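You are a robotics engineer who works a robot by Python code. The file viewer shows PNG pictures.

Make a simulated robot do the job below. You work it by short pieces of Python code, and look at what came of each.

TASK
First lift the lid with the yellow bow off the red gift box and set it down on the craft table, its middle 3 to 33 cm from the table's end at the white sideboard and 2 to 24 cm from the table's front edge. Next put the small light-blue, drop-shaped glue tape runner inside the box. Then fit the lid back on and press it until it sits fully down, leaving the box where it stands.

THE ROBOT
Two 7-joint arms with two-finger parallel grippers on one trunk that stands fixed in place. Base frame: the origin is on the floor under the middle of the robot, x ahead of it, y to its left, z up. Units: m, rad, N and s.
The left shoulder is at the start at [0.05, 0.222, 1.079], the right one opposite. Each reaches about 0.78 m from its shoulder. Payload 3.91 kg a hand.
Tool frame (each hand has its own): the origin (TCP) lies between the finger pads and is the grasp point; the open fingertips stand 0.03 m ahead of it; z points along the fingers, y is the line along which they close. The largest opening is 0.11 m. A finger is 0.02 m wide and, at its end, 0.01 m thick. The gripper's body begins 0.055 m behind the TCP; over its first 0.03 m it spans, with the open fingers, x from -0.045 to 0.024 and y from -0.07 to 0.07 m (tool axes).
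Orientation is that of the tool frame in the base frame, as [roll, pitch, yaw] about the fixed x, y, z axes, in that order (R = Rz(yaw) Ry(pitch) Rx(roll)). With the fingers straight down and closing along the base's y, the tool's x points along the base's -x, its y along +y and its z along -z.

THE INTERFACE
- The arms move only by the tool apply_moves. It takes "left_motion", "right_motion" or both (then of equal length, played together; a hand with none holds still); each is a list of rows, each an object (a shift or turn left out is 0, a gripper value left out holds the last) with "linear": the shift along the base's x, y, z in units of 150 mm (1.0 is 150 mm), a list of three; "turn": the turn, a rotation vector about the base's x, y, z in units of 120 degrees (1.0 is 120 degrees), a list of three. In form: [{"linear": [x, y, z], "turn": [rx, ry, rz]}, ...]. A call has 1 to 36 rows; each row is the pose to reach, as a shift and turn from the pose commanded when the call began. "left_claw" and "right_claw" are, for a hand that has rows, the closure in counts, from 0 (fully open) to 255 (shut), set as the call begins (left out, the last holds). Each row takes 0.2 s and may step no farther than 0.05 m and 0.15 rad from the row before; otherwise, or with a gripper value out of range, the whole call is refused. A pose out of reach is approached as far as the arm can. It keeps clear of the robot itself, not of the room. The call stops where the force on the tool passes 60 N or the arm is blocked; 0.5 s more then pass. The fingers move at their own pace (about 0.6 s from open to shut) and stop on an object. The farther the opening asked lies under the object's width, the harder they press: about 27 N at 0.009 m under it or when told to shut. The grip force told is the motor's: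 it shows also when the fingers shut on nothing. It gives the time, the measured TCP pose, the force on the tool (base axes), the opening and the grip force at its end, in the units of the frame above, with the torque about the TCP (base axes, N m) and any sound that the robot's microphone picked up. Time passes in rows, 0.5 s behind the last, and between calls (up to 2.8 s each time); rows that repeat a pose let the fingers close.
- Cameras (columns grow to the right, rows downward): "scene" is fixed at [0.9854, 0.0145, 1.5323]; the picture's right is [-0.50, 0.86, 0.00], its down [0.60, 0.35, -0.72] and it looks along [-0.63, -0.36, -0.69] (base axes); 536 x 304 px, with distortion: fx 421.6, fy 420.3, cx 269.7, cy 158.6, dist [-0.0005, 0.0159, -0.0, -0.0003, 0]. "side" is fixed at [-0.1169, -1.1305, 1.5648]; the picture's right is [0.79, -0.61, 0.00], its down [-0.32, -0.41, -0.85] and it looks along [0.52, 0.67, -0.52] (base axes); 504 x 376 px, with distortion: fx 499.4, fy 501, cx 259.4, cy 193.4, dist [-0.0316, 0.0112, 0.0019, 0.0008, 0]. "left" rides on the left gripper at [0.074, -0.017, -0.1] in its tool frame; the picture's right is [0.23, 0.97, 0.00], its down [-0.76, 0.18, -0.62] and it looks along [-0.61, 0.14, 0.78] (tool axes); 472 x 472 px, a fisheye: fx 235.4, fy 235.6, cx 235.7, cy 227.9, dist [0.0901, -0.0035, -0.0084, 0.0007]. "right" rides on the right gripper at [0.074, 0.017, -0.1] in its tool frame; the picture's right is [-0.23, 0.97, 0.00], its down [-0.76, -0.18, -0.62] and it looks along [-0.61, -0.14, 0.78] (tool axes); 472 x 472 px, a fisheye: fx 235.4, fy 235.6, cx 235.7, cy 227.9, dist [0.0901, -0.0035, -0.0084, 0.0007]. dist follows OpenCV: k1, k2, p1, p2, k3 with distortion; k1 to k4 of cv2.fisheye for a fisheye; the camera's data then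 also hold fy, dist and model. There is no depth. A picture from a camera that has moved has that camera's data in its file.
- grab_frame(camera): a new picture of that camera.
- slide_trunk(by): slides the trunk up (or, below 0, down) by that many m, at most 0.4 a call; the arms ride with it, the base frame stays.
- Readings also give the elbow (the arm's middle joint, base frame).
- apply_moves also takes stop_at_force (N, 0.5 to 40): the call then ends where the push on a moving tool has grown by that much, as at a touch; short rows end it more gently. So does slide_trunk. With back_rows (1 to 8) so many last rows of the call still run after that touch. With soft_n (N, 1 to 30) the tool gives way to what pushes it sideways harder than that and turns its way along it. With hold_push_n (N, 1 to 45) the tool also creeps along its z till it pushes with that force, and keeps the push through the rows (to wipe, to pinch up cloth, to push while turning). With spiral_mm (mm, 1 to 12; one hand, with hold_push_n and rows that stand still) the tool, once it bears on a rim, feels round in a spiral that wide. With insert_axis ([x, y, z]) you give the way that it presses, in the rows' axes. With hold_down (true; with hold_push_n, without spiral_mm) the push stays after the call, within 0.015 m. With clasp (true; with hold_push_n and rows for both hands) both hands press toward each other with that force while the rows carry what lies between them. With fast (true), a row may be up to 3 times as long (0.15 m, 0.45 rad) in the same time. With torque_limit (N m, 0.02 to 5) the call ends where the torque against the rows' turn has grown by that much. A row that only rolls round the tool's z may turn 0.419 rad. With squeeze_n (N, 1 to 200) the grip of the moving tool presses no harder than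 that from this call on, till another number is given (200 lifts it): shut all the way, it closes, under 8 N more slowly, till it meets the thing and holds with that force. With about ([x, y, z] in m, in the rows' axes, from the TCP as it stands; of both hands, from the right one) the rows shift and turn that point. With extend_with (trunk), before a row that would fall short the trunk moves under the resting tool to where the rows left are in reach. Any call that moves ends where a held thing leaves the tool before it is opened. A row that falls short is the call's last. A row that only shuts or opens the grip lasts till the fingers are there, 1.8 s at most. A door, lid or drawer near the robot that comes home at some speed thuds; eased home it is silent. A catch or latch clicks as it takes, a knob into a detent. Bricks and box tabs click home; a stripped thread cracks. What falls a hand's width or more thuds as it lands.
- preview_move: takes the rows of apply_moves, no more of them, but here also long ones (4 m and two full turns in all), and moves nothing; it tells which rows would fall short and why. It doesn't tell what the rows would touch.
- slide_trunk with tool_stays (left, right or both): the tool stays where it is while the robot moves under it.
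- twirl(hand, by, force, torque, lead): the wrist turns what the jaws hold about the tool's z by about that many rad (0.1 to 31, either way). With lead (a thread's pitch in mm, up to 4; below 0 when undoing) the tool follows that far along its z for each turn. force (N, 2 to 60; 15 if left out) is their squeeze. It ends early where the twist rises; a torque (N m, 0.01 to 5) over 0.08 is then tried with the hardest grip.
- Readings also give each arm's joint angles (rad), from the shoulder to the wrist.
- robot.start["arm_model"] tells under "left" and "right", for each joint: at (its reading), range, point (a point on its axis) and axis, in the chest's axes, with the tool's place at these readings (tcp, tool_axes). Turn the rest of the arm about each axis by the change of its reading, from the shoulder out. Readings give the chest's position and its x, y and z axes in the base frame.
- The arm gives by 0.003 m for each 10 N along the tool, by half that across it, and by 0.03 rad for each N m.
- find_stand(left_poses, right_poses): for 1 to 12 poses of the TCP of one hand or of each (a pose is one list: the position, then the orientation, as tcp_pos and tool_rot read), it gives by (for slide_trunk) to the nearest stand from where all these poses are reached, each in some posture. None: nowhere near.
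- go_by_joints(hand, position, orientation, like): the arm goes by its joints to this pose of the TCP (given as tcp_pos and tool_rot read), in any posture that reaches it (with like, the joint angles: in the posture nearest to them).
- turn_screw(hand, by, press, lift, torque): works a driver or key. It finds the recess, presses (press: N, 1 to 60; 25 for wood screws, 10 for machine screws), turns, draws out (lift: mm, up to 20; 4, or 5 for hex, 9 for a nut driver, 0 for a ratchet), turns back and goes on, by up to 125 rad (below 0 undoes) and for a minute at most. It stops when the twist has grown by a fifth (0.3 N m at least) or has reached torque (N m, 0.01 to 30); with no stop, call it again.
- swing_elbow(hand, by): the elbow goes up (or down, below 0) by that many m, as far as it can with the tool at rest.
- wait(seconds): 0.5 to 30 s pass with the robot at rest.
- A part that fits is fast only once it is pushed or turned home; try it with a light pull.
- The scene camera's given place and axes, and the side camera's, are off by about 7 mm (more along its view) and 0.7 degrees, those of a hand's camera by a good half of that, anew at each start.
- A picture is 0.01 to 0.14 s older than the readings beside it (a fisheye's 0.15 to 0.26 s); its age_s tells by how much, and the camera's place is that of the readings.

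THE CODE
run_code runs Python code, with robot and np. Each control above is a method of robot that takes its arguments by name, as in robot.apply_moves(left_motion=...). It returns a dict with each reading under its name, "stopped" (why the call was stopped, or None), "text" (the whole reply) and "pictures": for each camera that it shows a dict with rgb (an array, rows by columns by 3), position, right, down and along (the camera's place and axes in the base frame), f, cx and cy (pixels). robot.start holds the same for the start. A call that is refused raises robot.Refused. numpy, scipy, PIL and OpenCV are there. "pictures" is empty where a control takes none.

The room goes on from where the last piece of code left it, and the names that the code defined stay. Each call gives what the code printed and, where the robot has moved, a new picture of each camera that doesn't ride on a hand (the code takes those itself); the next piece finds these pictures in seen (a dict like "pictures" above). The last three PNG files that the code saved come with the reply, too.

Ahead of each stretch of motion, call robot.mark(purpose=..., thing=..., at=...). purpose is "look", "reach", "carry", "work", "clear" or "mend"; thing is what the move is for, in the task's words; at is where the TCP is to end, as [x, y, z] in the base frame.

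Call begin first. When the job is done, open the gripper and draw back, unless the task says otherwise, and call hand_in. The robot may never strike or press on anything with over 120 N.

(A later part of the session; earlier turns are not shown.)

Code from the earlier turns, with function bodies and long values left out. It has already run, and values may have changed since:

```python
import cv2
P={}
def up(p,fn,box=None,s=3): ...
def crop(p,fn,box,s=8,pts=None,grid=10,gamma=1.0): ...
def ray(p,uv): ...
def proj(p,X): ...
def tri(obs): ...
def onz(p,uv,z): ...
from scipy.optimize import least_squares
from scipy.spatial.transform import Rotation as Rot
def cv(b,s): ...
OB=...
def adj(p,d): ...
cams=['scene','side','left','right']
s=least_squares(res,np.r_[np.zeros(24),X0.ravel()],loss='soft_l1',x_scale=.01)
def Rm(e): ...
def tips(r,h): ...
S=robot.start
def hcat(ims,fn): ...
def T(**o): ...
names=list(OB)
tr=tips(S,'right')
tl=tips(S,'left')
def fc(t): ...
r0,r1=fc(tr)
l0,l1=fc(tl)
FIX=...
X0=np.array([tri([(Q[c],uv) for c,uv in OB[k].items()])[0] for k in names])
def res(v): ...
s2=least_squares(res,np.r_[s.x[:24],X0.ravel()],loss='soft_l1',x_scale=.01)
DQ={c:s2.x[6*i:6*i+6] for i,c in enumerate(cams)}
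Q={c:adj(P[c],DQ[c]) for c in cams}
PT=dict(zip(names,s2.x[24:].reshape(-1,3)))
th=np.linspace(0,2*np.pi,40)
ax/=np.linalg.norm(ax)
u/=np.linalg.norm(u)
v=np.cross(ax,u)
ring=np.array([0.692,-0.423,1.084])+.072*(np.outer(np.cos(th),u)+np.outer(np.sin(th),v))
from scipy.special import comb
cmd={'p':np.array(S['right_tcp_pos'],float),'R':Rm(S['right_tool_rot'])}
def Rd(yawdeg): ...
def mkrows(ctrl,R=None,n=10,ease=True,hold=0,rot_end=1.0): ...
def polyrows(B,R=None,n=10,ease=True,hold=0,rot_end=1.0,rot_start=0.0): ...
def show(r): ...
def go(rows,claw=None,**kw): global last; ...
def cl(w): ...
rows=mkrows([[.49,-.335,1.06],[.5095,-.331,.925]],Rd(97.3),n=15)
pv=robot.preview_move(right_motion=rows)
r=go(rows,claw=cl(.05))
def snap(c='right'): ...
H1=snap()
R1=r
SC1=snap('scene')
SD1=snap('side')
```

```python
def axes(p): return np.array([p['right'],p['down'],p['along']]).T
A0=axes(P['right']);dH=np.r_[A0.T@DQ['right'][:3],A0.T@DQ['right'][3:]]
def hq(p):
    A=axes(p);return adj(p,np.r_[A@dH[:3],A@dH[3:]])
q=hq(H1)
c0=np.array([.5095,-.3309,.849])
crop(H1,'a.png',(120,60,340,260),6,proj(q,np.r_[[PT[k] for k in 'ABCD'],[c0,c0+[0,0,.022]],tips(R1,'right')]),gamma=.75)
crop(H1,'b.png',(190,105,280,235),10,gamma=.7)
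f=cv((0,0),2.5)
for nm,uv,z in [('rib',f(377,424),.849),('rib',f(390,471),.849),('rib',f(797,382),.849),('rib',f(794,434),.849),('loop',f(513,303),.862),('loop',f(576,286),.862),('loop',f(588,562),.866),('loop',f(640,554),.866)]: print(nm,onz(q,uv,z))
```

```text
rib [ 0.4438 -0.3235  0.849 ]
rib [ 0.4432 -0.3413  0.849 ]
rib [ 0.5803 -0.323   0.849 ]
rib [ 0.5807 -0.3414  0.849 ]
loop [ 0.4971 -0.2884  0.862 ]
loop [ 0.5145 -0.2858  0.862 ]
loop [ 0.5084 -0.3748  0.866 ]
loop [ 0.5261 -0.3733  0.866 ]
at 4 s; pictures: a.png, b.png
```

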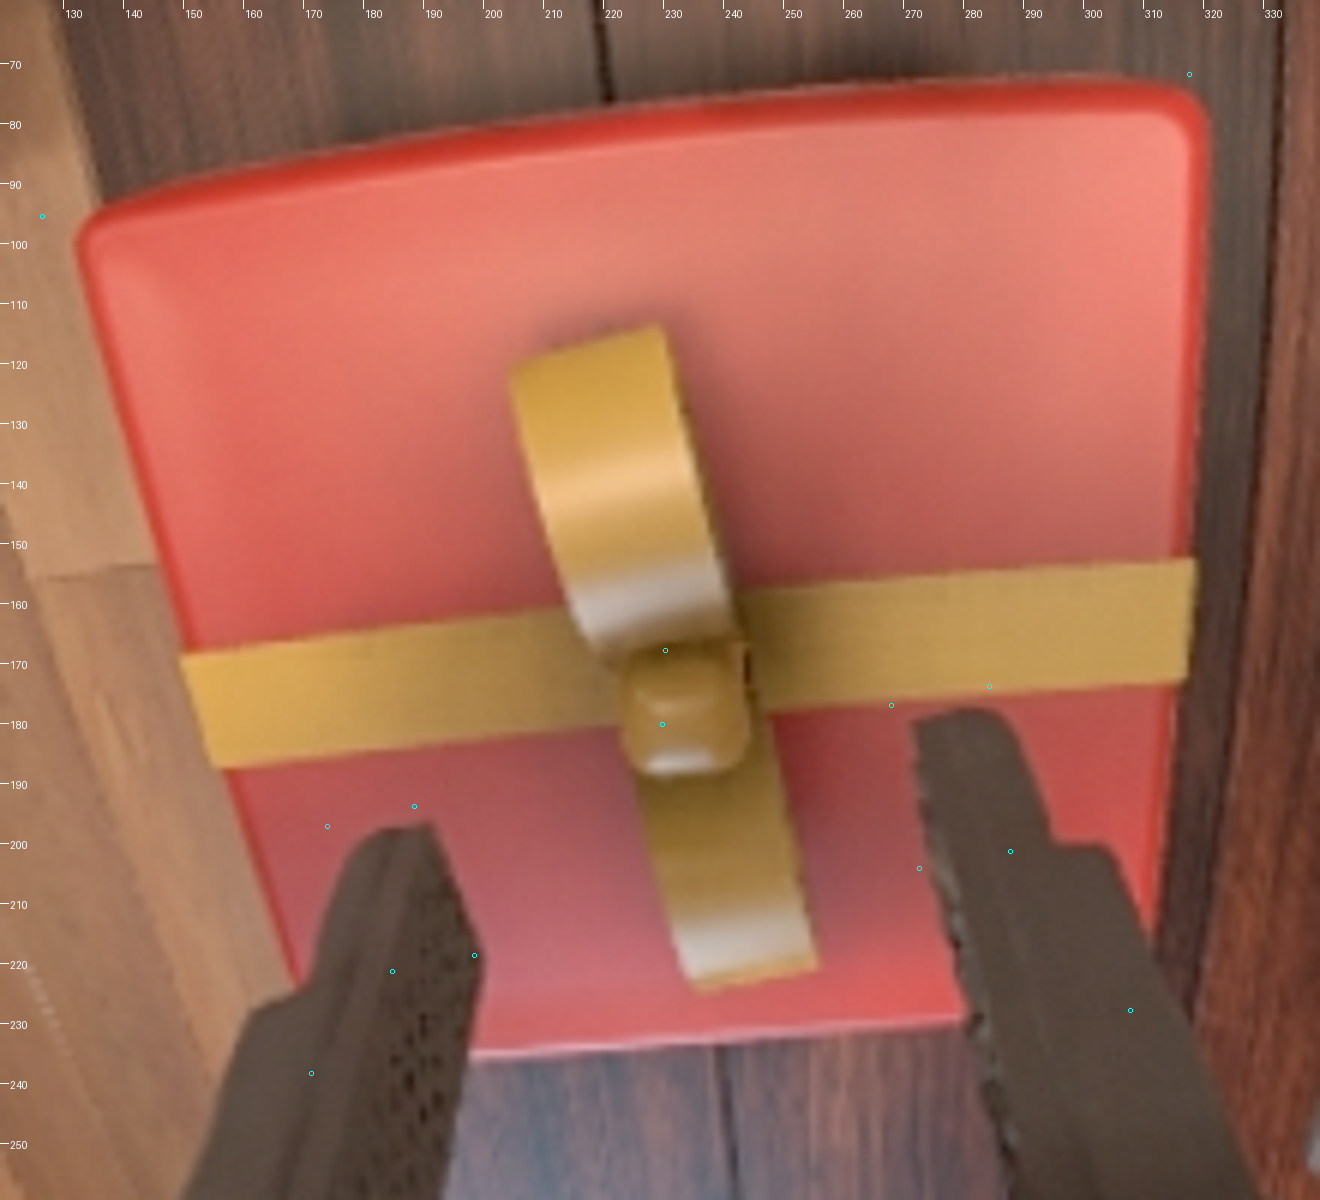

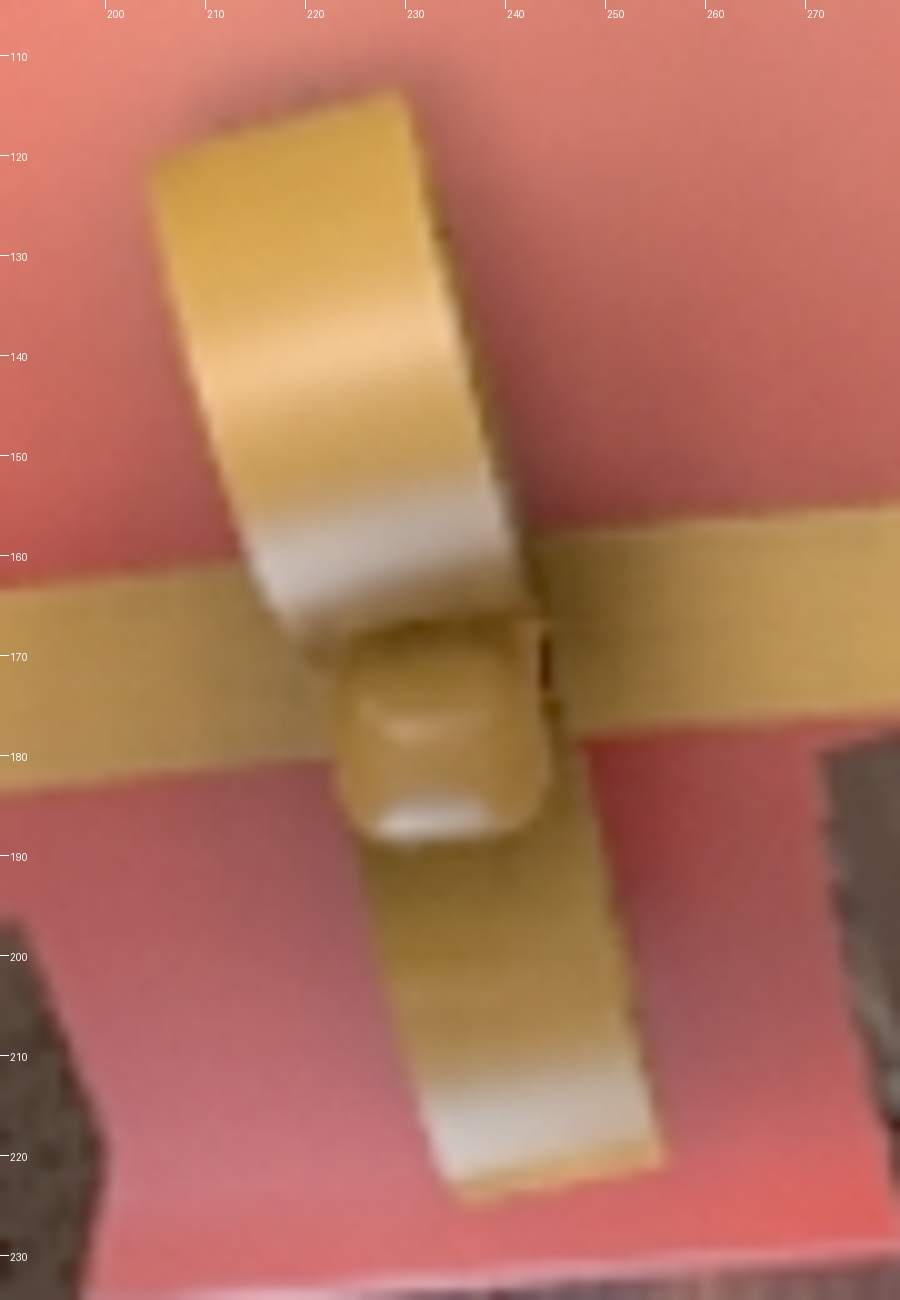

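```python
r=go(mkrows([[.5092,-.331,.8815]],n=5))
r=go(mkrows([cmd['p']],n=1,hold=1),claw=cl(.016))
H2=snap();crop(H2,'a.png',(80,50,380,290),4.5,gamma=.75)
```

```text
t: 4.9
right_tcp_pos: [0.5084, -0.3316, 0.8809]
right_tool_rot: [-3.141, 0.0, 1.699]
right_wrist_force: [0.2, 0.2, -0.4]
right_wrist_torque: [0.03, -0.01, 0.02]
right_grip_width: 0.0506
right_gripper_force: 0.1
right_joint angles: [-0.99, 2.463, 0.536, 1.407, -0.956, 1.086, -1.365]
right_elbow: [0.2559, -0.4004, 1.1956]
right joints allow a turn about the tool's z of: [4.363, -1.745]
trunk travel left (down, up): [-0.321, 0.162]
chest position: [0.001, 0.0004, 1.0794]
cmd [ 0.5092 -0.331   0.8815]
t: 5.7
right_tcp_pos: [0.5084, -0.3316, 0.8808]
right_tool_rot: [-3.141, 0.0, 1.699]
right_wrist_force: [0.0, 0.8, -0.1]
right_mean force: [0.14, 0.4, -0.16]
right_wrist_torque: [0.01, 0.01, 0.02]
right_grip_width: 0.0178
right_gripper_force: 5.1
right_joint angles: [-0.991, 2.463, 0.536, 1.407, -0.956, 1.086, -1.365]
right_elbow: [0.2609, -0.4012, 1.1971]
right joints allow a turn about the tool's z of: [4.363, -1.745]
trunk travel left (down, up): [-0.321, 0.162]
chest position: [0.0009, 0.0004, 1.0794]
cmd [ 0.5092 -0.331   0.8815]
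at 6 s; pictures: scene, side, a.png
```

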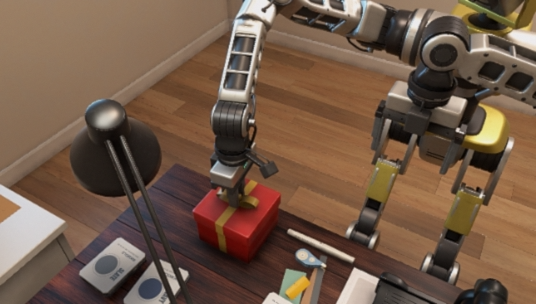

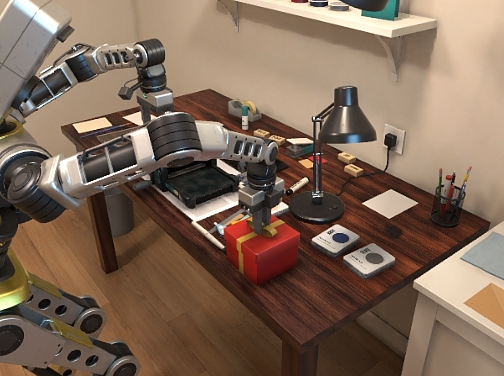

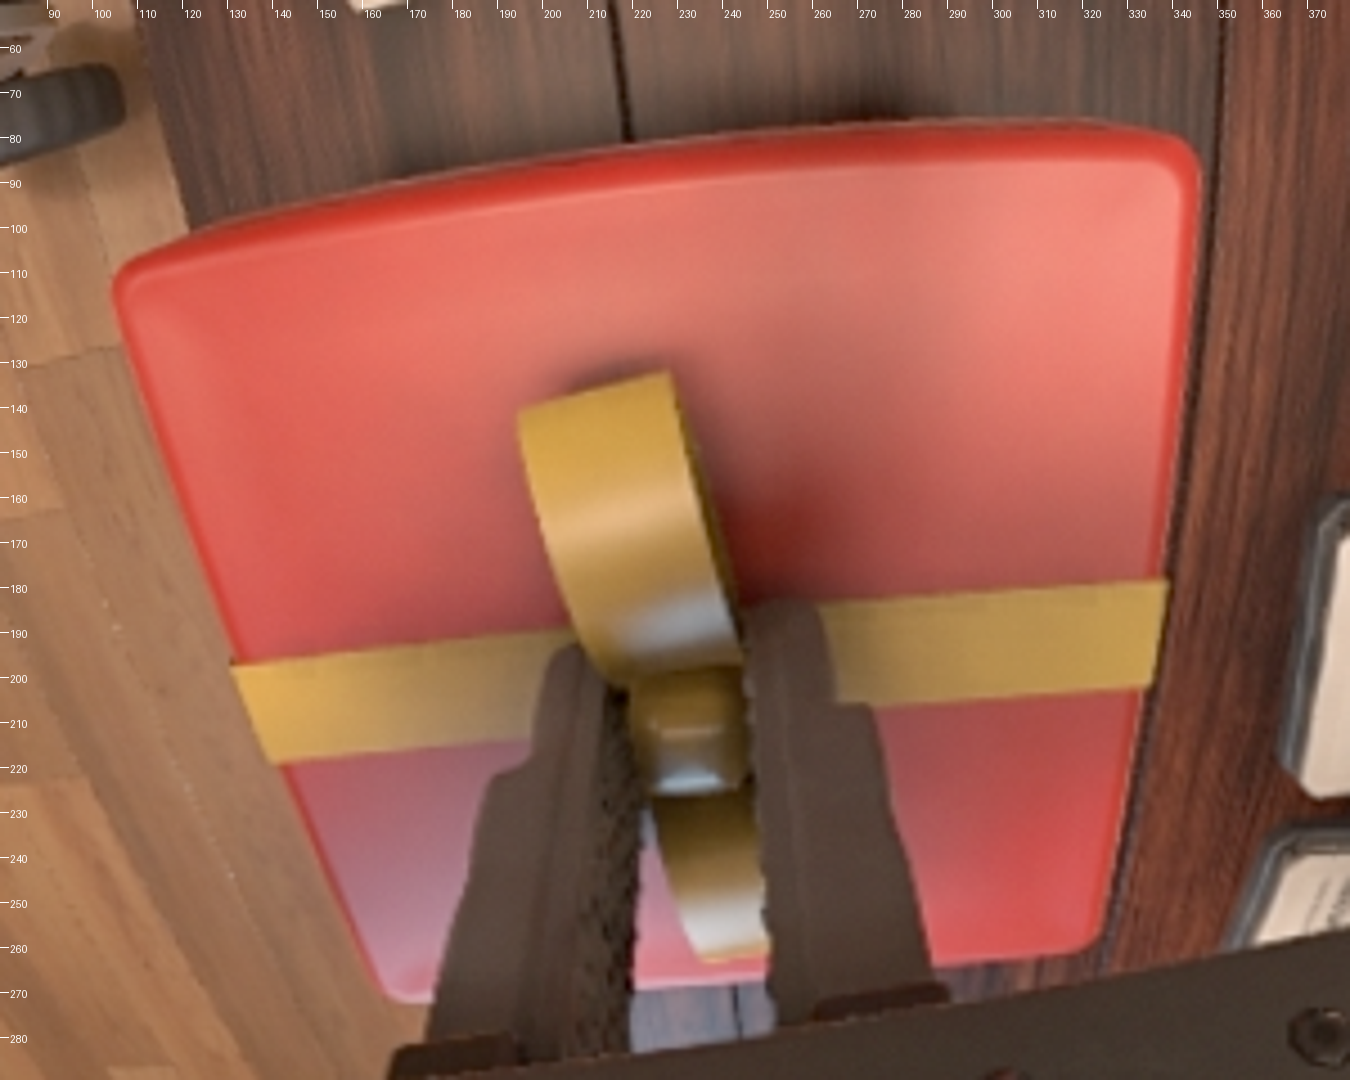

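```python
r=go(mkrows([cmd['p']],n=1,hold=1),claw=255,squeeze_n=22)
H3=snap();R3=r;SC3=snap('scene');SD3=snap('side');seat={'p':cmd['p'].copy(),'R':cmd['R'].copy()}
robot.mark(purpose='work',thing='lid with the yellow bow',at=(cmd['p']+[0,0,.042]).tolist())
r=go(mkrows([cmd['p']+[0,0,.042]],n=8,hold=0),stop_at_force=12)
H4=snap();R4=r;SC4=snap('scene');SD4=snap('side')
hcat([crop(SC3,None,(185,140,295,270),7,gamma=.7),crop(SC4,None,(185,140,295,270),7,gamma=.7)],'a.png')
hcat([crop(SD3,None,(210,170,310,290),7,gamma=.7),crop(SD4,None,(210,170,310,290),7,gamma=.7)],'b.png')
hcat([crop(H3,None,(80,50,380,290),2.7),crop(H4,None,(80,50,380,290),2.7)],'c.png')
```

```text
t: 6.5
right_tcp_pos: [0.5084, -0.3317, 0.881]
right_tool_rot: [-3.141, 0.0, 1.699]
right_wrist_force: [-0.8, -0.8, -0.9]
right_mean force: [0.13, 0.02, 0.01]
right_wrist_torque: [0.04, -0.02, 0.0]
right_grip_width: 0.0169
right_gripper_force: 18.1
right_joint angles: [-0.99, 2.463, 0.536, 1.407, -0.956, 1.087, -1.365]
right_elbow: [0.2598, -0.4014, 1.1957]
right joints allow a turn about the tool's z of: [4.363, -1.745]
trunk travel left (down, up): [-0.321, 0.162]
chest position: [0.0009, 0.0004, 1.0794]
cmd [ 0.5092 -0.331   0.8815]
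t: 8.6
right_tcp_pos: [0.5091, -0.3299, 0.9237]
right_tool_rot: [-3.141, 0.0, 1.699]
right_wrist_force: [-0.7, 0.1, -0.7]
right_wrist_torque: [-0.04, 0.0, 0.03]
right_grip_width: 0.0169
right_gripper_force: 18.1
right_joint angles: [-0.904, 2.463, 0.546, 1.403, -0.927, 1.178, -1.375]
right_elbow: [0.2497, -0.4041, 1.213]
right joints allow a turn about the tool's z of: [4.363, -1.745]
trunk travel left (down, up): [-0.321, 0.162]
chest position: [0.0009, 0.0004, 1.0794]
cmd [ 0.5092 -0.331   0.9235]
at 9 s; pictures: scene, side, a.png, b.png, c.png
```

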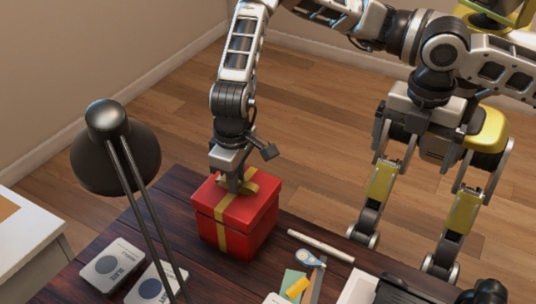

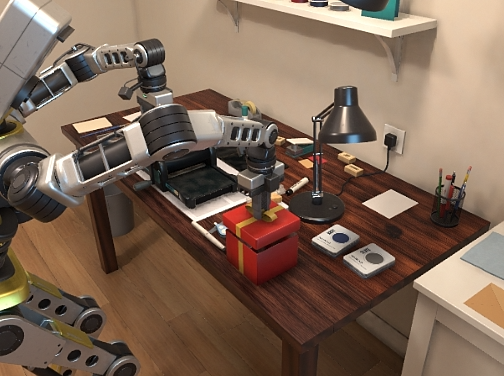

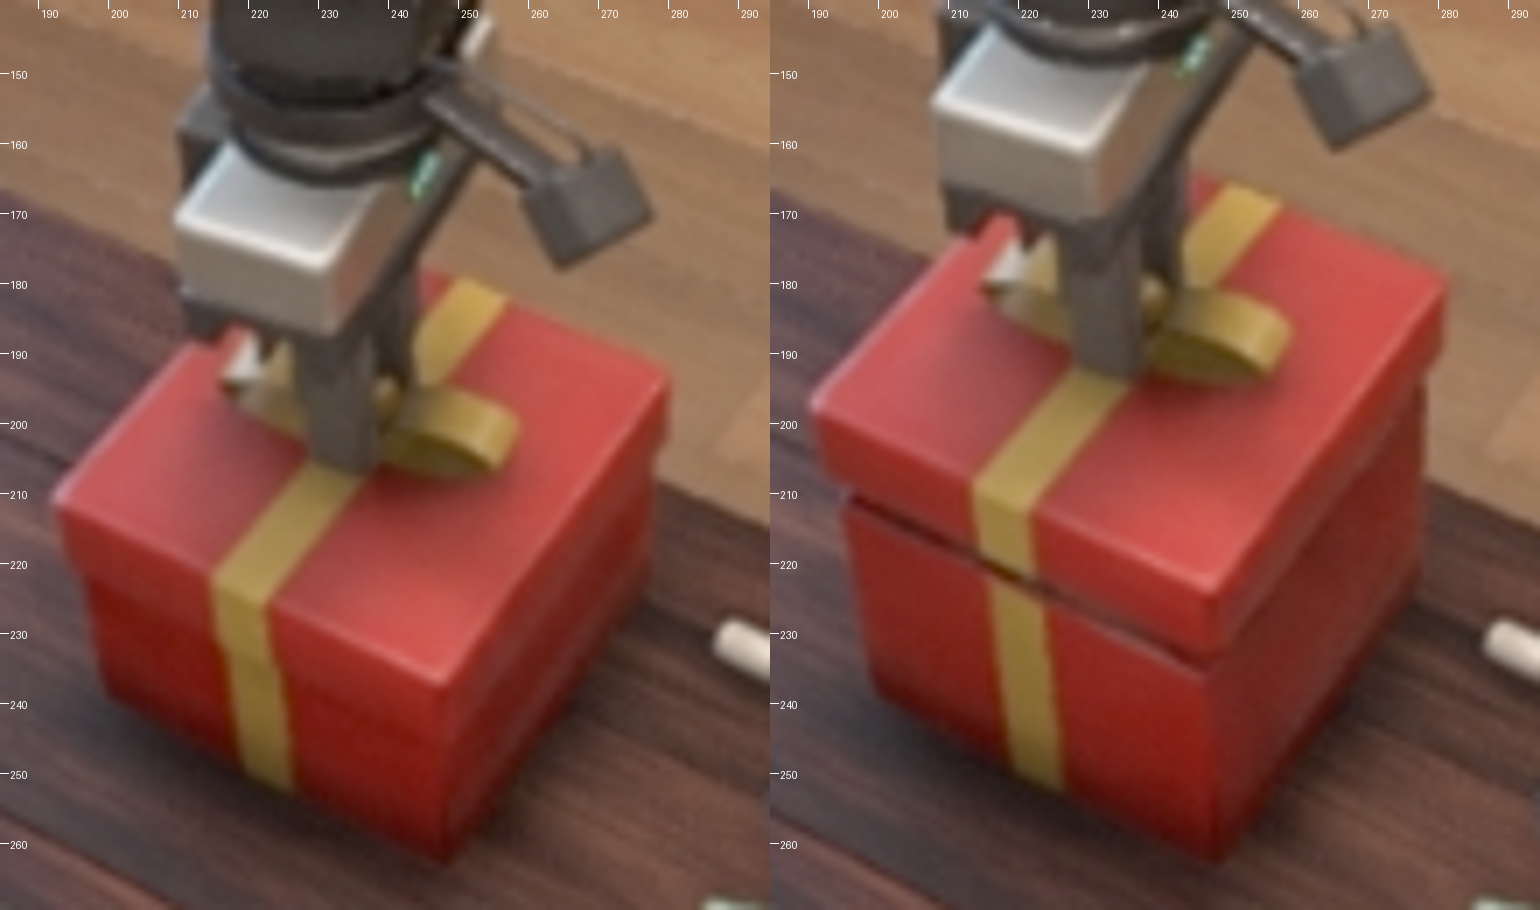

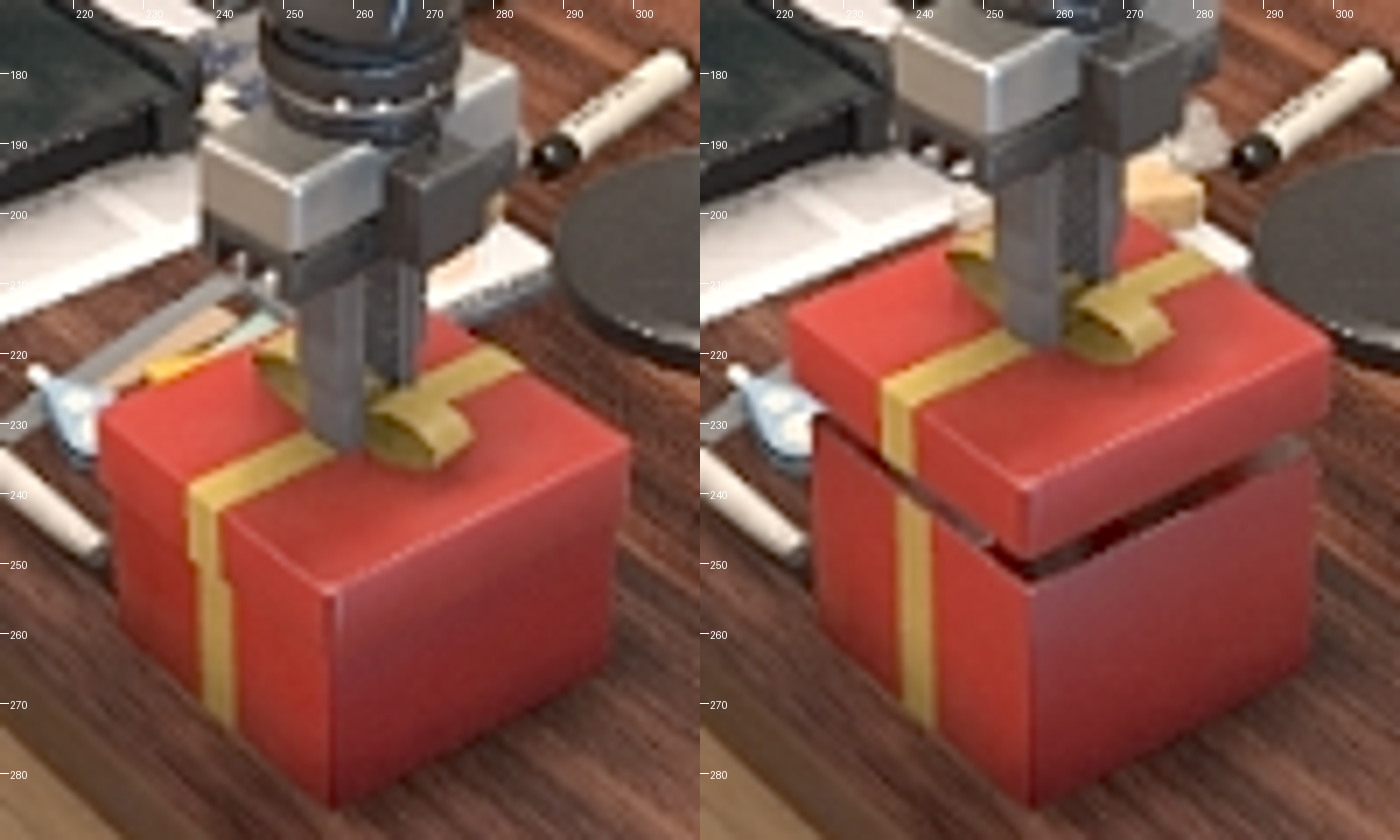

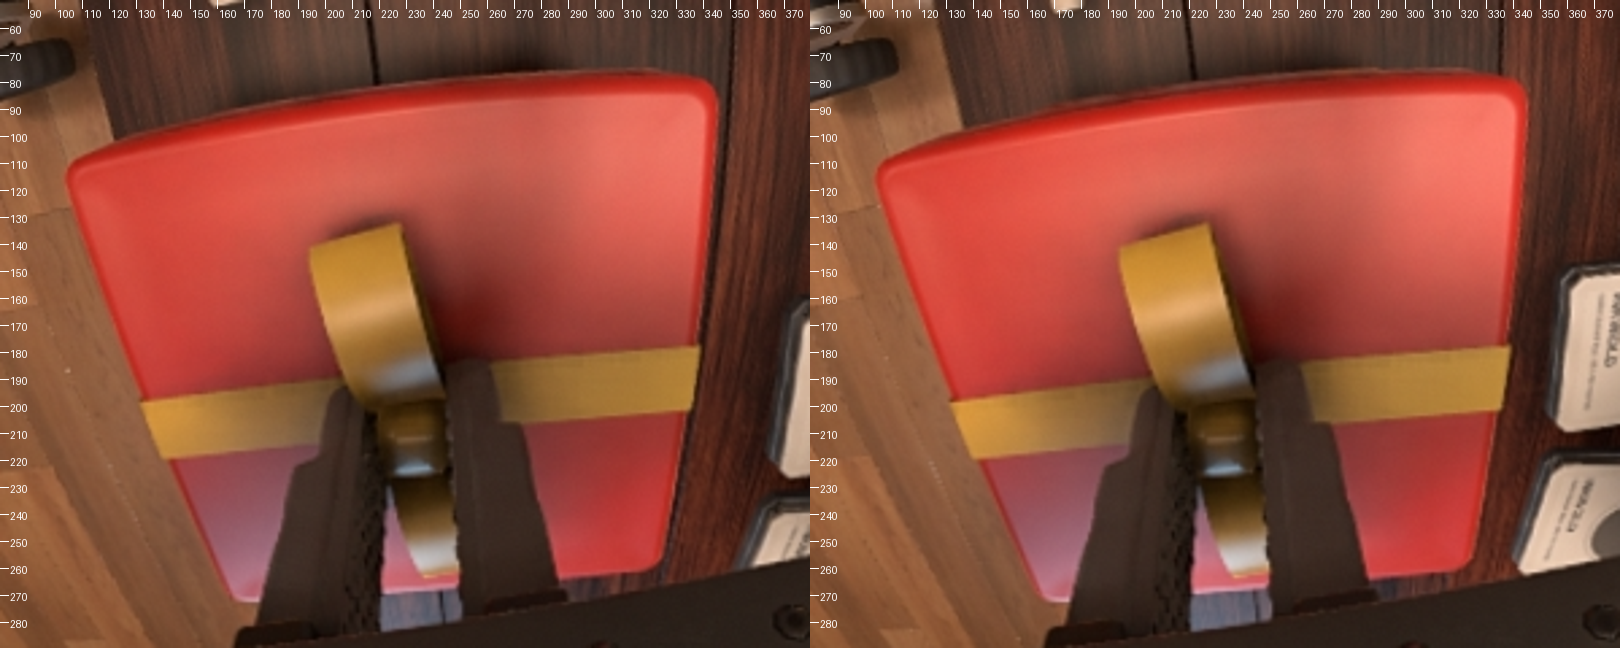

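```python
from scipy.interpolate import splev
def bspl(ctrl):
    C=np.array([cmd['p']]+[np.array(c,float) for c in ctrl]);n=len(C);k=min(2,n-1)
    t=np.r_[[0]*k,np.linspace(0,1,n-k+1),[1]*k]
    return np.array(splev(np.linspace(0,1,500),(t,list(C.T),k))).T
B=bspl([[.509,-.36,.94],[.509,-.505,.945],[.509,-.505,.86],[.509,-.505,.822]])
print(B[::40])
rows=polyrows(B,n=13)
pv=robot.preview_move(right_motion=rows);print(pv['text'])
assert 'every row' in pv['text']
assert B[B[:,1]>-.478][:,2].min()>.92
robot.mark(purpose='carry',thing='lid with the yellow bow',at=[.509,-.505,.813])
r=go(rows)
r=go(mkrows([[.509,-.505,.807]],n=5,ease=False),stop_at_force=2.5)
H5=snap();SC5=snap('scene');SD5=snap('side')
crop(SC5,'a.png',(110,120,295,280),7,gamma=.7)
crop(SD5,'b.png',(210,190,380,350),7,gamma=.7)
hcat([crop(H3,None,(80,50,380,290),2.7),crop(H5,None,(80,50,380,290),2.7)],'c.png')
```

```text
[[ 0.5092 -0.331   0.9235]
 [ 0.5091 -0.3475  0.9306]
 [ 0.5091 -0.369   0.9361]
 [ 0.509  -0.3955  0.94  ]
 [ 0.509  -0.427   0.9423]
 [ 0.509  -0.4589  0.9417]
 [ 0.509  -0.4825  0.9359]
 [ 0.509  -0.4977  0.9249]
 [ 0.509  -0.5046  0.9087]
 [ 0.509  -0.505   0.8887]
 [ 0.509  -0.505   0.8688]
 [ 0.509  -0.505   0.8495]
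 [ 0.509  -0.505   0.8307]]
right hand would fall short: row 13 (row 13: joint 1, 2 at its end (1 is at the shoulder); short by 0.006 m and 0.0 rad; another posture of the arm reaches the last pose; with extend_with the robot looks for a place from which the rows are in reach)
Traceback (most recent call last):
  File "code12", line 11, in <module>
    assert 'every row' in pv['text']
           ^^^^^^^^^^^^^^^^^^^^^^^^^
AssertionError
at 9 s; pictures: scene, side
```

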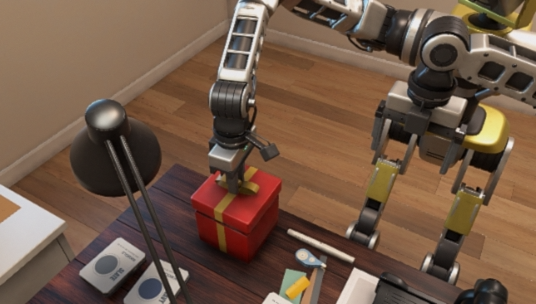

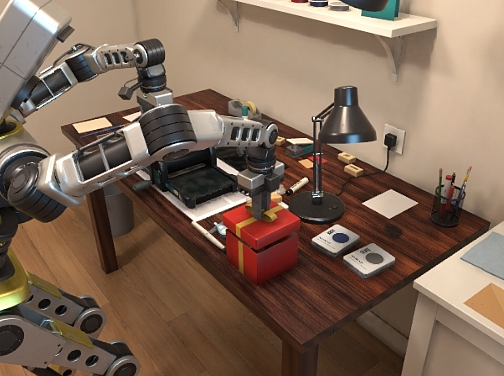

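```python
def prow(p,R=None):
    rv=np.zeros(3) if R is None else Rot.from_matrix(R@cmd['R'].T).as_rotvec()
    return {'linear':((np.array(p)-cmd['p'])/.15).tolist(),'turn':(rv/np.radians(120)).tolist()}
for dz,lx,ly in [(0,.49,-.495),(.05,.505,-.5),(.09,.505,-.5)]:
    W=[([lx,ly,.935],None),([lx,ly,.807],None),([lx,ly,.92],None),([.505,-.17,.92],Rd(90)),([.505,-.17,.78],Rd(90)),([.505,-.17,.92],Rd(90)),([.509,-.34,.92],Rd(90)),([.509,-.34,.785],Rd(90))]
    print(dz,robot.preview_move(right_motion=[prow(np.array(p)+[0,0,dz],R) for p,R in W])['text'])
print(onz(Q['left'],(350,160),.85),onz(Q['left'],(350,160),.8))
print('crank',T(left=(349,152),side=(136,186)))
```

```text
0 right hand would fall short: row 4, 5, 6 (row 4: joint 1, 2 at its end (1 is at the shoulder); short by 0.016 m and 0.0 rad; another posture of the arm reaches the last pose; with extend_with the robot looks for a place from which the rows are in reach)
0.05 right hand would fall short: row 4, 5, 6 (row 4: joint 1, 2 at its end (1 is at the shoulder); short by 0.007 m and 0.0 rad; another posture of the arm reaches the last pose; with extend_with the robot looks for a place from which the rows are in reach)
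0.09 right hand would fall short: row 4, 5, 6 (row 4: joint 1, 2 at its end (1 is at the shoulder); short by 0.008 m and 0.0 rad; another posture of the arm reaches the last pose; with extend_with the robot looks for a place from which the rows are in reach)
[0.4027 0.1335 0.85  ] [0.4153 0.1638 0.8   ]
crank (array([0.4031, 0.1611, 0.7912]), [array([ 0.7, -0.7]), array([ 0.6, -0. ])])
at 9 s; pictures: scene, side
```

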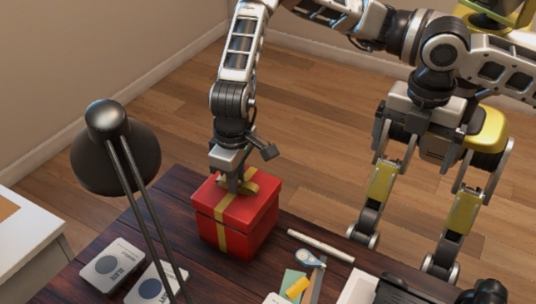

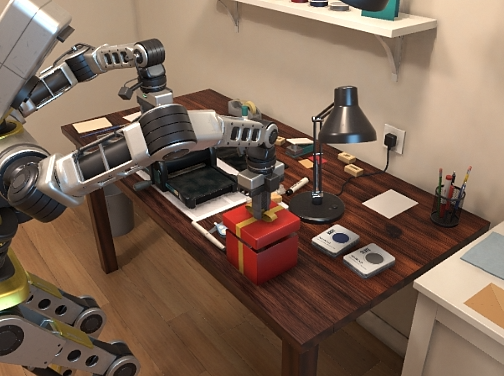

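```python
AM=S['arm_model']['right'];at=np.array(AM['at']);rg=np.array(AM['range']);jp=np.array(AM['point']);ja=np.array(AM['axis'])
def fk(q,chest=np.array([.0009,.0004,1.0794]),full=False):
    R=np.eye(3);t=np.zeros(3);pts=[]
    for i in range(7):
        pts.append(R@jp[i]+t+chest)
        Ri=cv2.Rodrigues(ja[i]/np.linalg.norm(ja[i])*(q[i]-at[i]))[0]
        t=t+R@(jp[i]-Ri@jp[i]);R=R@Ri
    p=R@np.array(AM['tcp'])+t+chest;Rt=R@np.array(AM['tool_axes']).T
    return (p,Rt,np.array(pts)) if full else (p,Rt)
qn=np.array(last['right_joint angles'])
print(fk(qn,full=True),last['right_tcp_pos'])
def ik(p,R,q0,dz=0,m=.03):
    ch=np.array([.0009,.0004,1.0794-dz])
    def f(q):
        pp,RR=fk(q,ch);return np.r_[(pp-p),cv2.Rodrigues(RR@R.T)[0].ravel()*2,(q-q0)*1e-3]
    s=least_squares(f,np.clip(q0,rg[:,0]+m+1e-4,rg[:,1]-m-1e-4),bounds=(rg[:,0]+m,rg[:,1]-m))
    return s.x,np.linalg.norm(s.fun[:3])
for m in (0,.02,.04,.06): print(m,ik(np.array([.509,-.505,.822]),Rd(97.3),qn,0,m)[1],ik(np.array([.505,-.17,.92]),Rd(90),qn,0,m)[1],ik(np.array([.505,-.17,.97]),Rd(90),qn,0,m)[1])
def Rt(yaw,tx=0,ty=0): return Rot.from_euler('xy',[tx,ty],degrees=True).as_matrix()@Rd(yaw)
for dz in (0,.05,.1,.15,.2):
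    o=[]
    for tx,ty in [(0,0),(10,0),(20,0),(30,0),(0,-5),(0,-10),(15,-5)]:
        R=Rt(90,tx,ty);p=np.array([.505,-.172,.753])-.03*R[:,2]
        o.append(ik(p,R,qn,dz,.03)[1])
    print(dz,np.array(o))
```

```text
(array([ 0.5103, -0.3294,  0.924 ]), array([[-0.1268,  0.9919, -0.0007],
       [ 0.9919,  0.1268,  0.0015],
       [ 0.0015, -0.0005, -1.    ]]), array([[ 0.0509, -0.1574,  1.0794],
       [ 0.0509, -0.2218,  1.0794],
       [ 0.1056, -0.2779,  1.1224],
       [ 0.2486, -0.4005,  1.2132],
       [ 0.3389, -0.3872,  1.189 ],
       [ 0.5103, -0.3297,  1.114 ],
       [ 0.5103, -0.3297,  1.059 ]])) [0.5091, -0.3299, 0.9237]
0 0.0049053184089407975 0.010460800697211765 0.003409986565901197
0.02 0.008453619462535351 0.01794882403487823 0.010543906878777718
0.04 0.012070826670610192 0.02545468213375381 0.017742198727554687
0.06 0.015750593290252975 0.032966181988521144 0.024990340690532593
0 [0.0754 0.0571 0.0465 0.0449 0.0647 0.0558 0.0396]
0.05 [0.0502 0.0301 0.0172 0.013  0.0386 0.0286 0.0103]
0.1 [0.0307 0.0088 0.     0.     0.0182 0.0071 0.    ]
0.15 [0.0177 0.     0.     0.     0.0045 0.     0.    ]
0.2 [0.0121 0.     0.     0.     0.     0.     0.    ]
at 9 s; pictures: none, as the robot has not moved
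```

```python
W=[([.503,-.503,.962],None),([.503,-.503,.947],None),([.503,-.503,1.05],None),([.505,-.185,1.05],Rt(90,13)),([.505,-.179,.923],Rt(90,13)),([.505,-.185,1.06],Rt(90,13)),([.509,-.34,1.06],Rd(90)),([.509,-.34,.925],Rd(90))]
pv=robot.preview_move(right_motion=[prow(p,R) for p,R in W]);print(pv['text'])
for dz in (.13,.14,.15):
  R=Rt(90,13);print(dz,ik(np.array([.505,-.172,.754])-.03*R[:,2],R,qn,dz,.03))
B=bspl([[.509,-.36,.945],[.503,-.503,.962]])
rows=polyrows(B,n=8)
robot.mark(purpose='carry',thing='lid with the yellow bow',at=[.503,-.503,.813])
r=go(rows)
assert not r['stopped'] and abs(r['right_tcp_pos'][1]+.503)<.004
r=robot.slide_trunk(by=-.14);print(r['text']);last=r
assert not r['stopped']
cmd['p']=cmd['p']+[0,0,-.14]
SC5=snap('scene');SD5=snap('side')
crop(SC5,'a.png',(110,120,295,280),7,gamma=.7)
crop(SD5,'b.png',(210,190,380,350),7,gamma=.7)
```

```text
every row is in reach
0.13 (array([-1.0776,  2.535 ,  0.8669,  1.5075, -0.9193,  1.0896, -0.9746]), np.float64(6.288136616891929e-06))
0.14 (array([-1.0585,  2.5349,  0.8706,  1.5047, -0.9078,  1.1098, -0.9758]), np.float64(3.8032654858398176e-06))
0.15 (array([-1.0405,  2.5348,  0.8756,  1.5007, -0.8972,  1.1308, -0.9767]), np.float64(3.1122133721563536e-06))
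t: 10.7
right_tcp_pos: [0.5019, -0.5032, 0.962]
right_tool_rot: [-3.141, -0.001, 1.701]
right_wrist_force: [-0.1, -0.4, -0.4]
right_wrist_torque: [-0.01, 0.01, 0.01]
right_grip_width: 0.0169
right_gripper_force: 17.4
right_joint angles: [-0.925, 2.295, 0.504, 0.96, -0.913, 1.405, -1.869]
right_elbow: [0.2236, -0.4373, 1.1892]
right joints allow a turn about the tool's z of: [5.061, -1.222]
trunk travel left (down, up): [-0.321, 0.162]
chest position: [0.0009, 0.0004, 1.0794]
cmd [ 0.503 -0.503  0.962]
t: 13.0
left_tcp_pos: [0.4017, -0.0355, 0.9194]
left_tool_rot: [-3.141, 0.0, 3.14]
left_wrist_force: [0.3, -0.4, 0.0]
left_wrist_torque: [0.0, 0.01, 0.01]
left_grip_width: 0.11
left_gripper_force: 0.0
left_joint angles: [1.897, 0.11, -1.408, 1.431, -1.269, 1.803, -1.758]
left_elbow: [0.3314, 0.2339, 1.0378]
right_tcp_pos: [0.5026, -0.504, 0.8232]
right_tool_rot: [3.142, 0.0, 1.699]
right_wrist_force: [0.8, 0.4, -0.4]
right_wrist_torque: [-0.02, 0.02, -0.03]
right_grip_width: 0.0169
right_gripper_force: 18.0
right_joint angles: [-0.934, 2.286, 0.532, 0.956, -0.934, 1.415, -1.864]
right_elbow: [0.224, -0.4424, 1.0418]
trunk travel left (down, up): [-0.181, 0.302]
chest position: [0.0001, -0.0001, 0.9393]
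chest axes: [[1.0, 0.0, 0.0], [0.0, 1.0, 0.0], [0.0, 0.0, 1.0]]
at 13 s; pictures: scene, side, a.png, b.png
```

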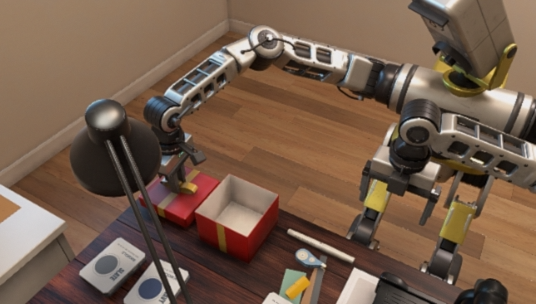

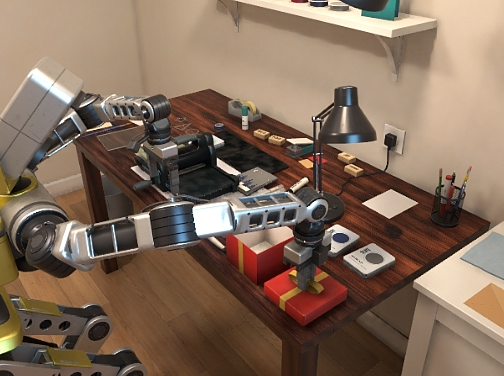

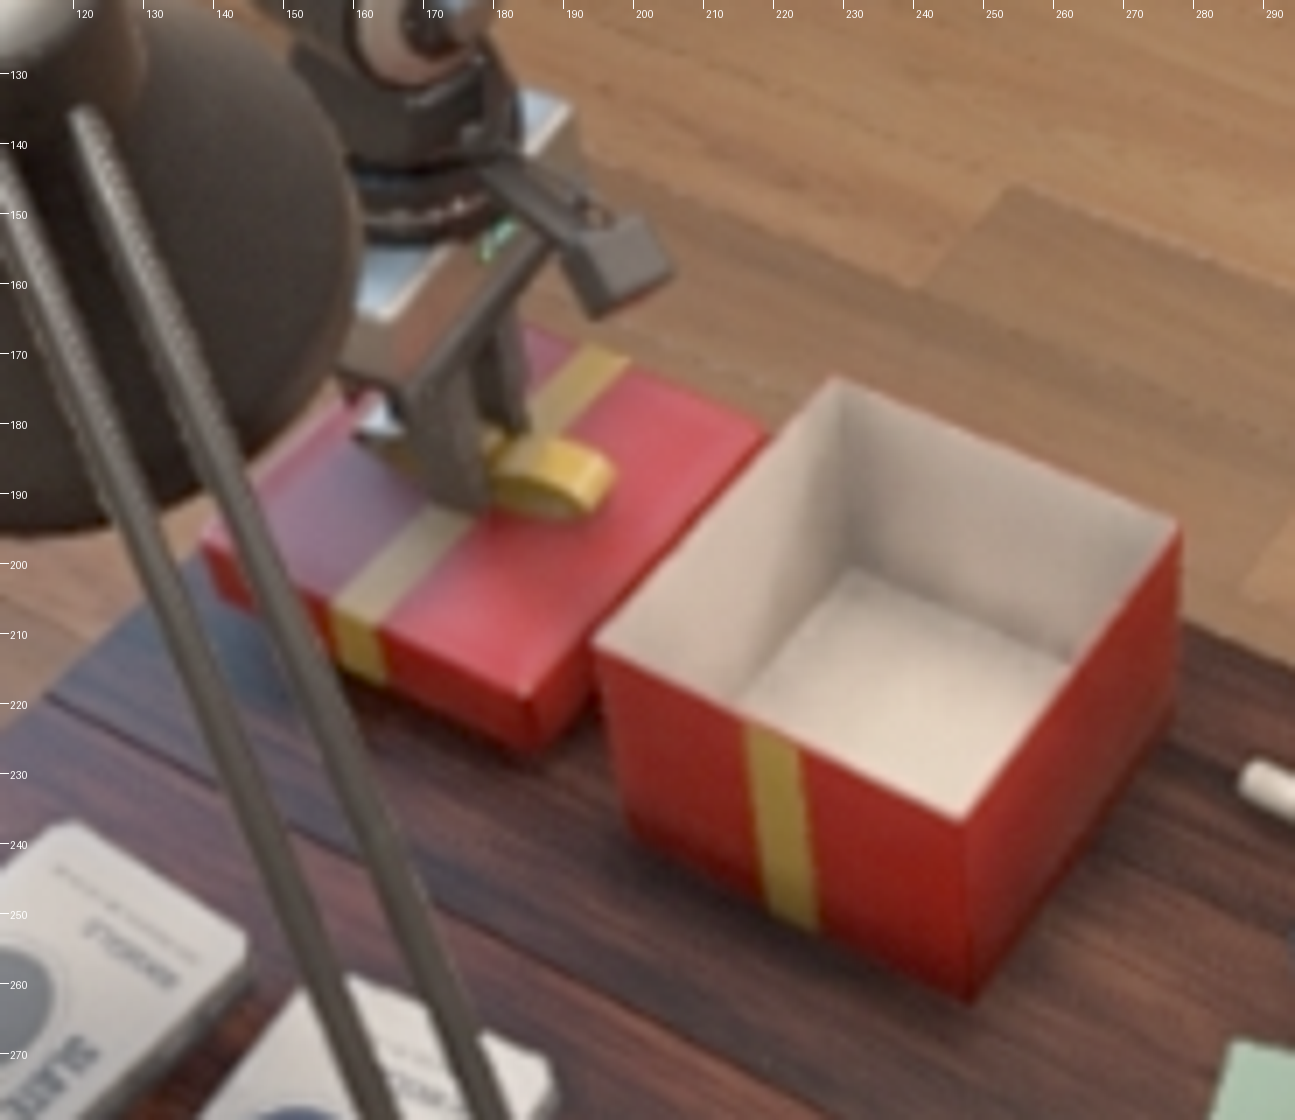

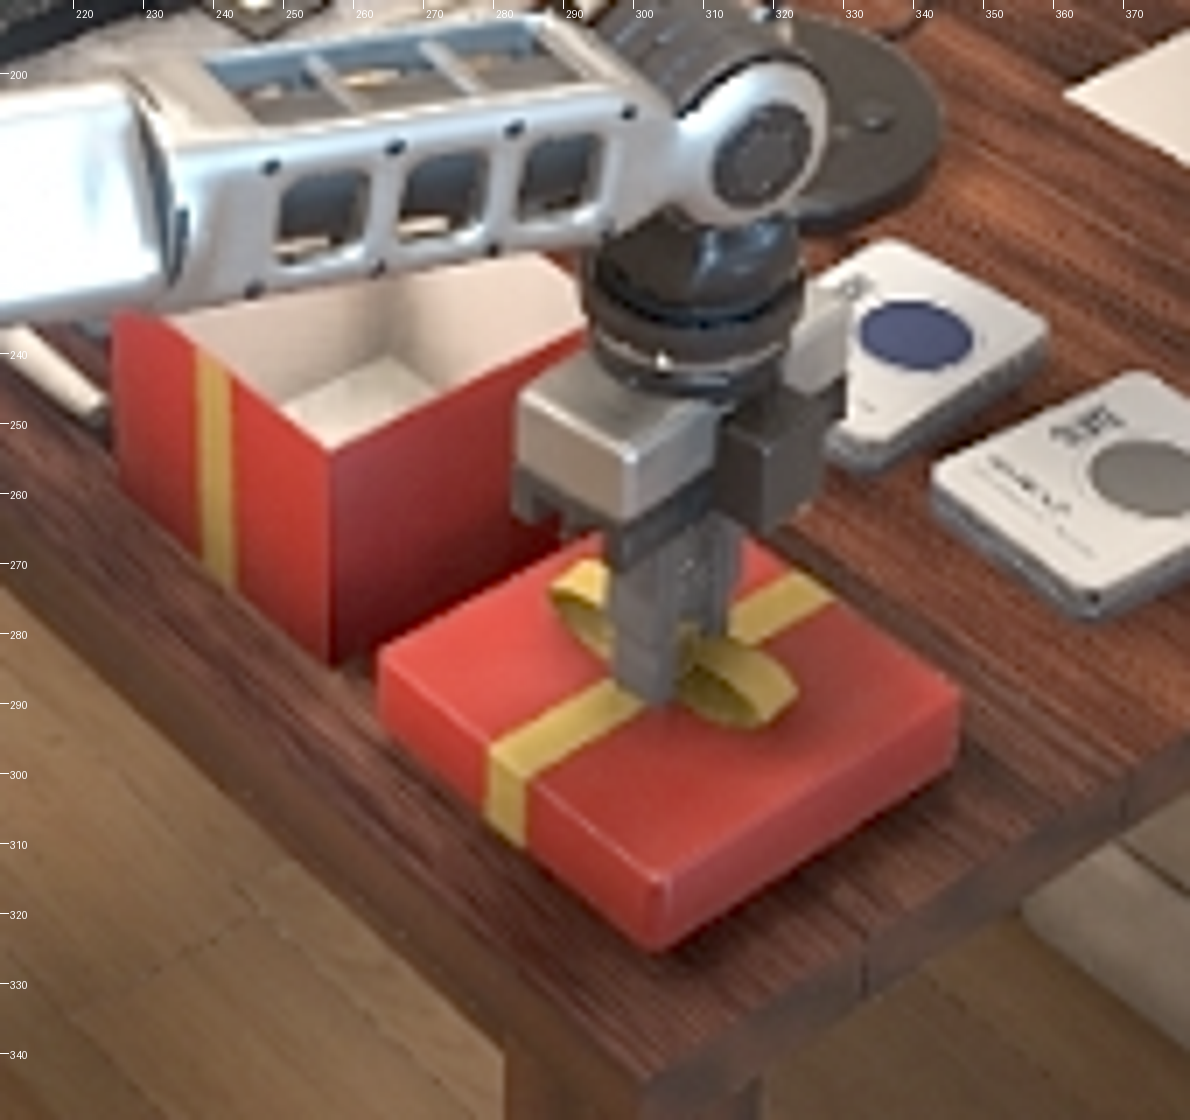

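```python
r=go(mkrows([[.503,-.503,.807]],n=6,ease=False),stop_at_force=2.5)
R5=r;H5=snap();L5=snap('left')
f1=cv((110,120),7);f2=cv((210,190),7)
for n,uv in dict(A=f1(836,376),B=f1(1184,525),C=f1(962,824),D=f1(590,641)).items(): print('rim',n,onz(Q['scene'],uv,.846))
print('rimA',T(scene=f1(836,376),side=f2(332,452)))
for z in (.752,.76,.77): print('floor',onz(Q['scene'],f1(850,566),z),onz(Q['side'],f2(390,358),z))
hcat([crop(H3,None,(80,50,380,290),2.7),crop(H5,None,(80,50,380,290),2.7)],'a.png')
crop(L5,'b.png',(0,100,240,290),6)
```

```text
t: 14.9
right_tcp_pos: [0.5029, -0.5021, 0.8095]
right_tool_rot: [3.142, 0.0, 1.699]
right_wrist_force: [0.3, 0.4, 0.3]
right_wrist_torque: [-0.02, 0.02, 0.02]
right_grip_width: 0.0169
right_gripper_force: 18.3
right_joint angles: [-0.953, 2.279, 0.529, 0.972, -0.935, 1.384, -1.859]
right_elbow: [0.2251, -0.4431, 1.0405]
right joints allow a turn about the tool's z of: [5.061, -1.222]
trunk travel left (down, up): [-0.181, 0.301]
chest position: [0.0001, -0.0001, 0.9392]
stopped in row 6 (right hand): the force on the tool changed by as much as was asked; the commanded pose now lies on the row's line, as far along as the tool got
cmd [ 0.5029 -0.5021  0.8095]
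rim A [ 0.4442 -0.3952  0.846 ]
rim B [ 0.4445 -0.2658  0.846 ]
rim C [ 0.5745 -0.2655  0.846 ]
rim D [ 0.5734 -0.3967  0.846 ]
rimA (array([ 0.445 , -0.3956,  0.8461]), [array([-0.3,  0.1]), array([-0.3, -0. ])])
floor [ 0.4448 -0.396   0.752 ] [ 0.5727 -0.2678  0.752 ]
floor [ 0.4504 -0.3917  0.76  ] [ 0.5659 -0.2763  0.76  ]
floor [ 0.4573 -0.3864  0.77  ] [ 0.5575 -0.2868  0.77  ]
at 15 s; pictures: scene, side, a.png, b.png
```

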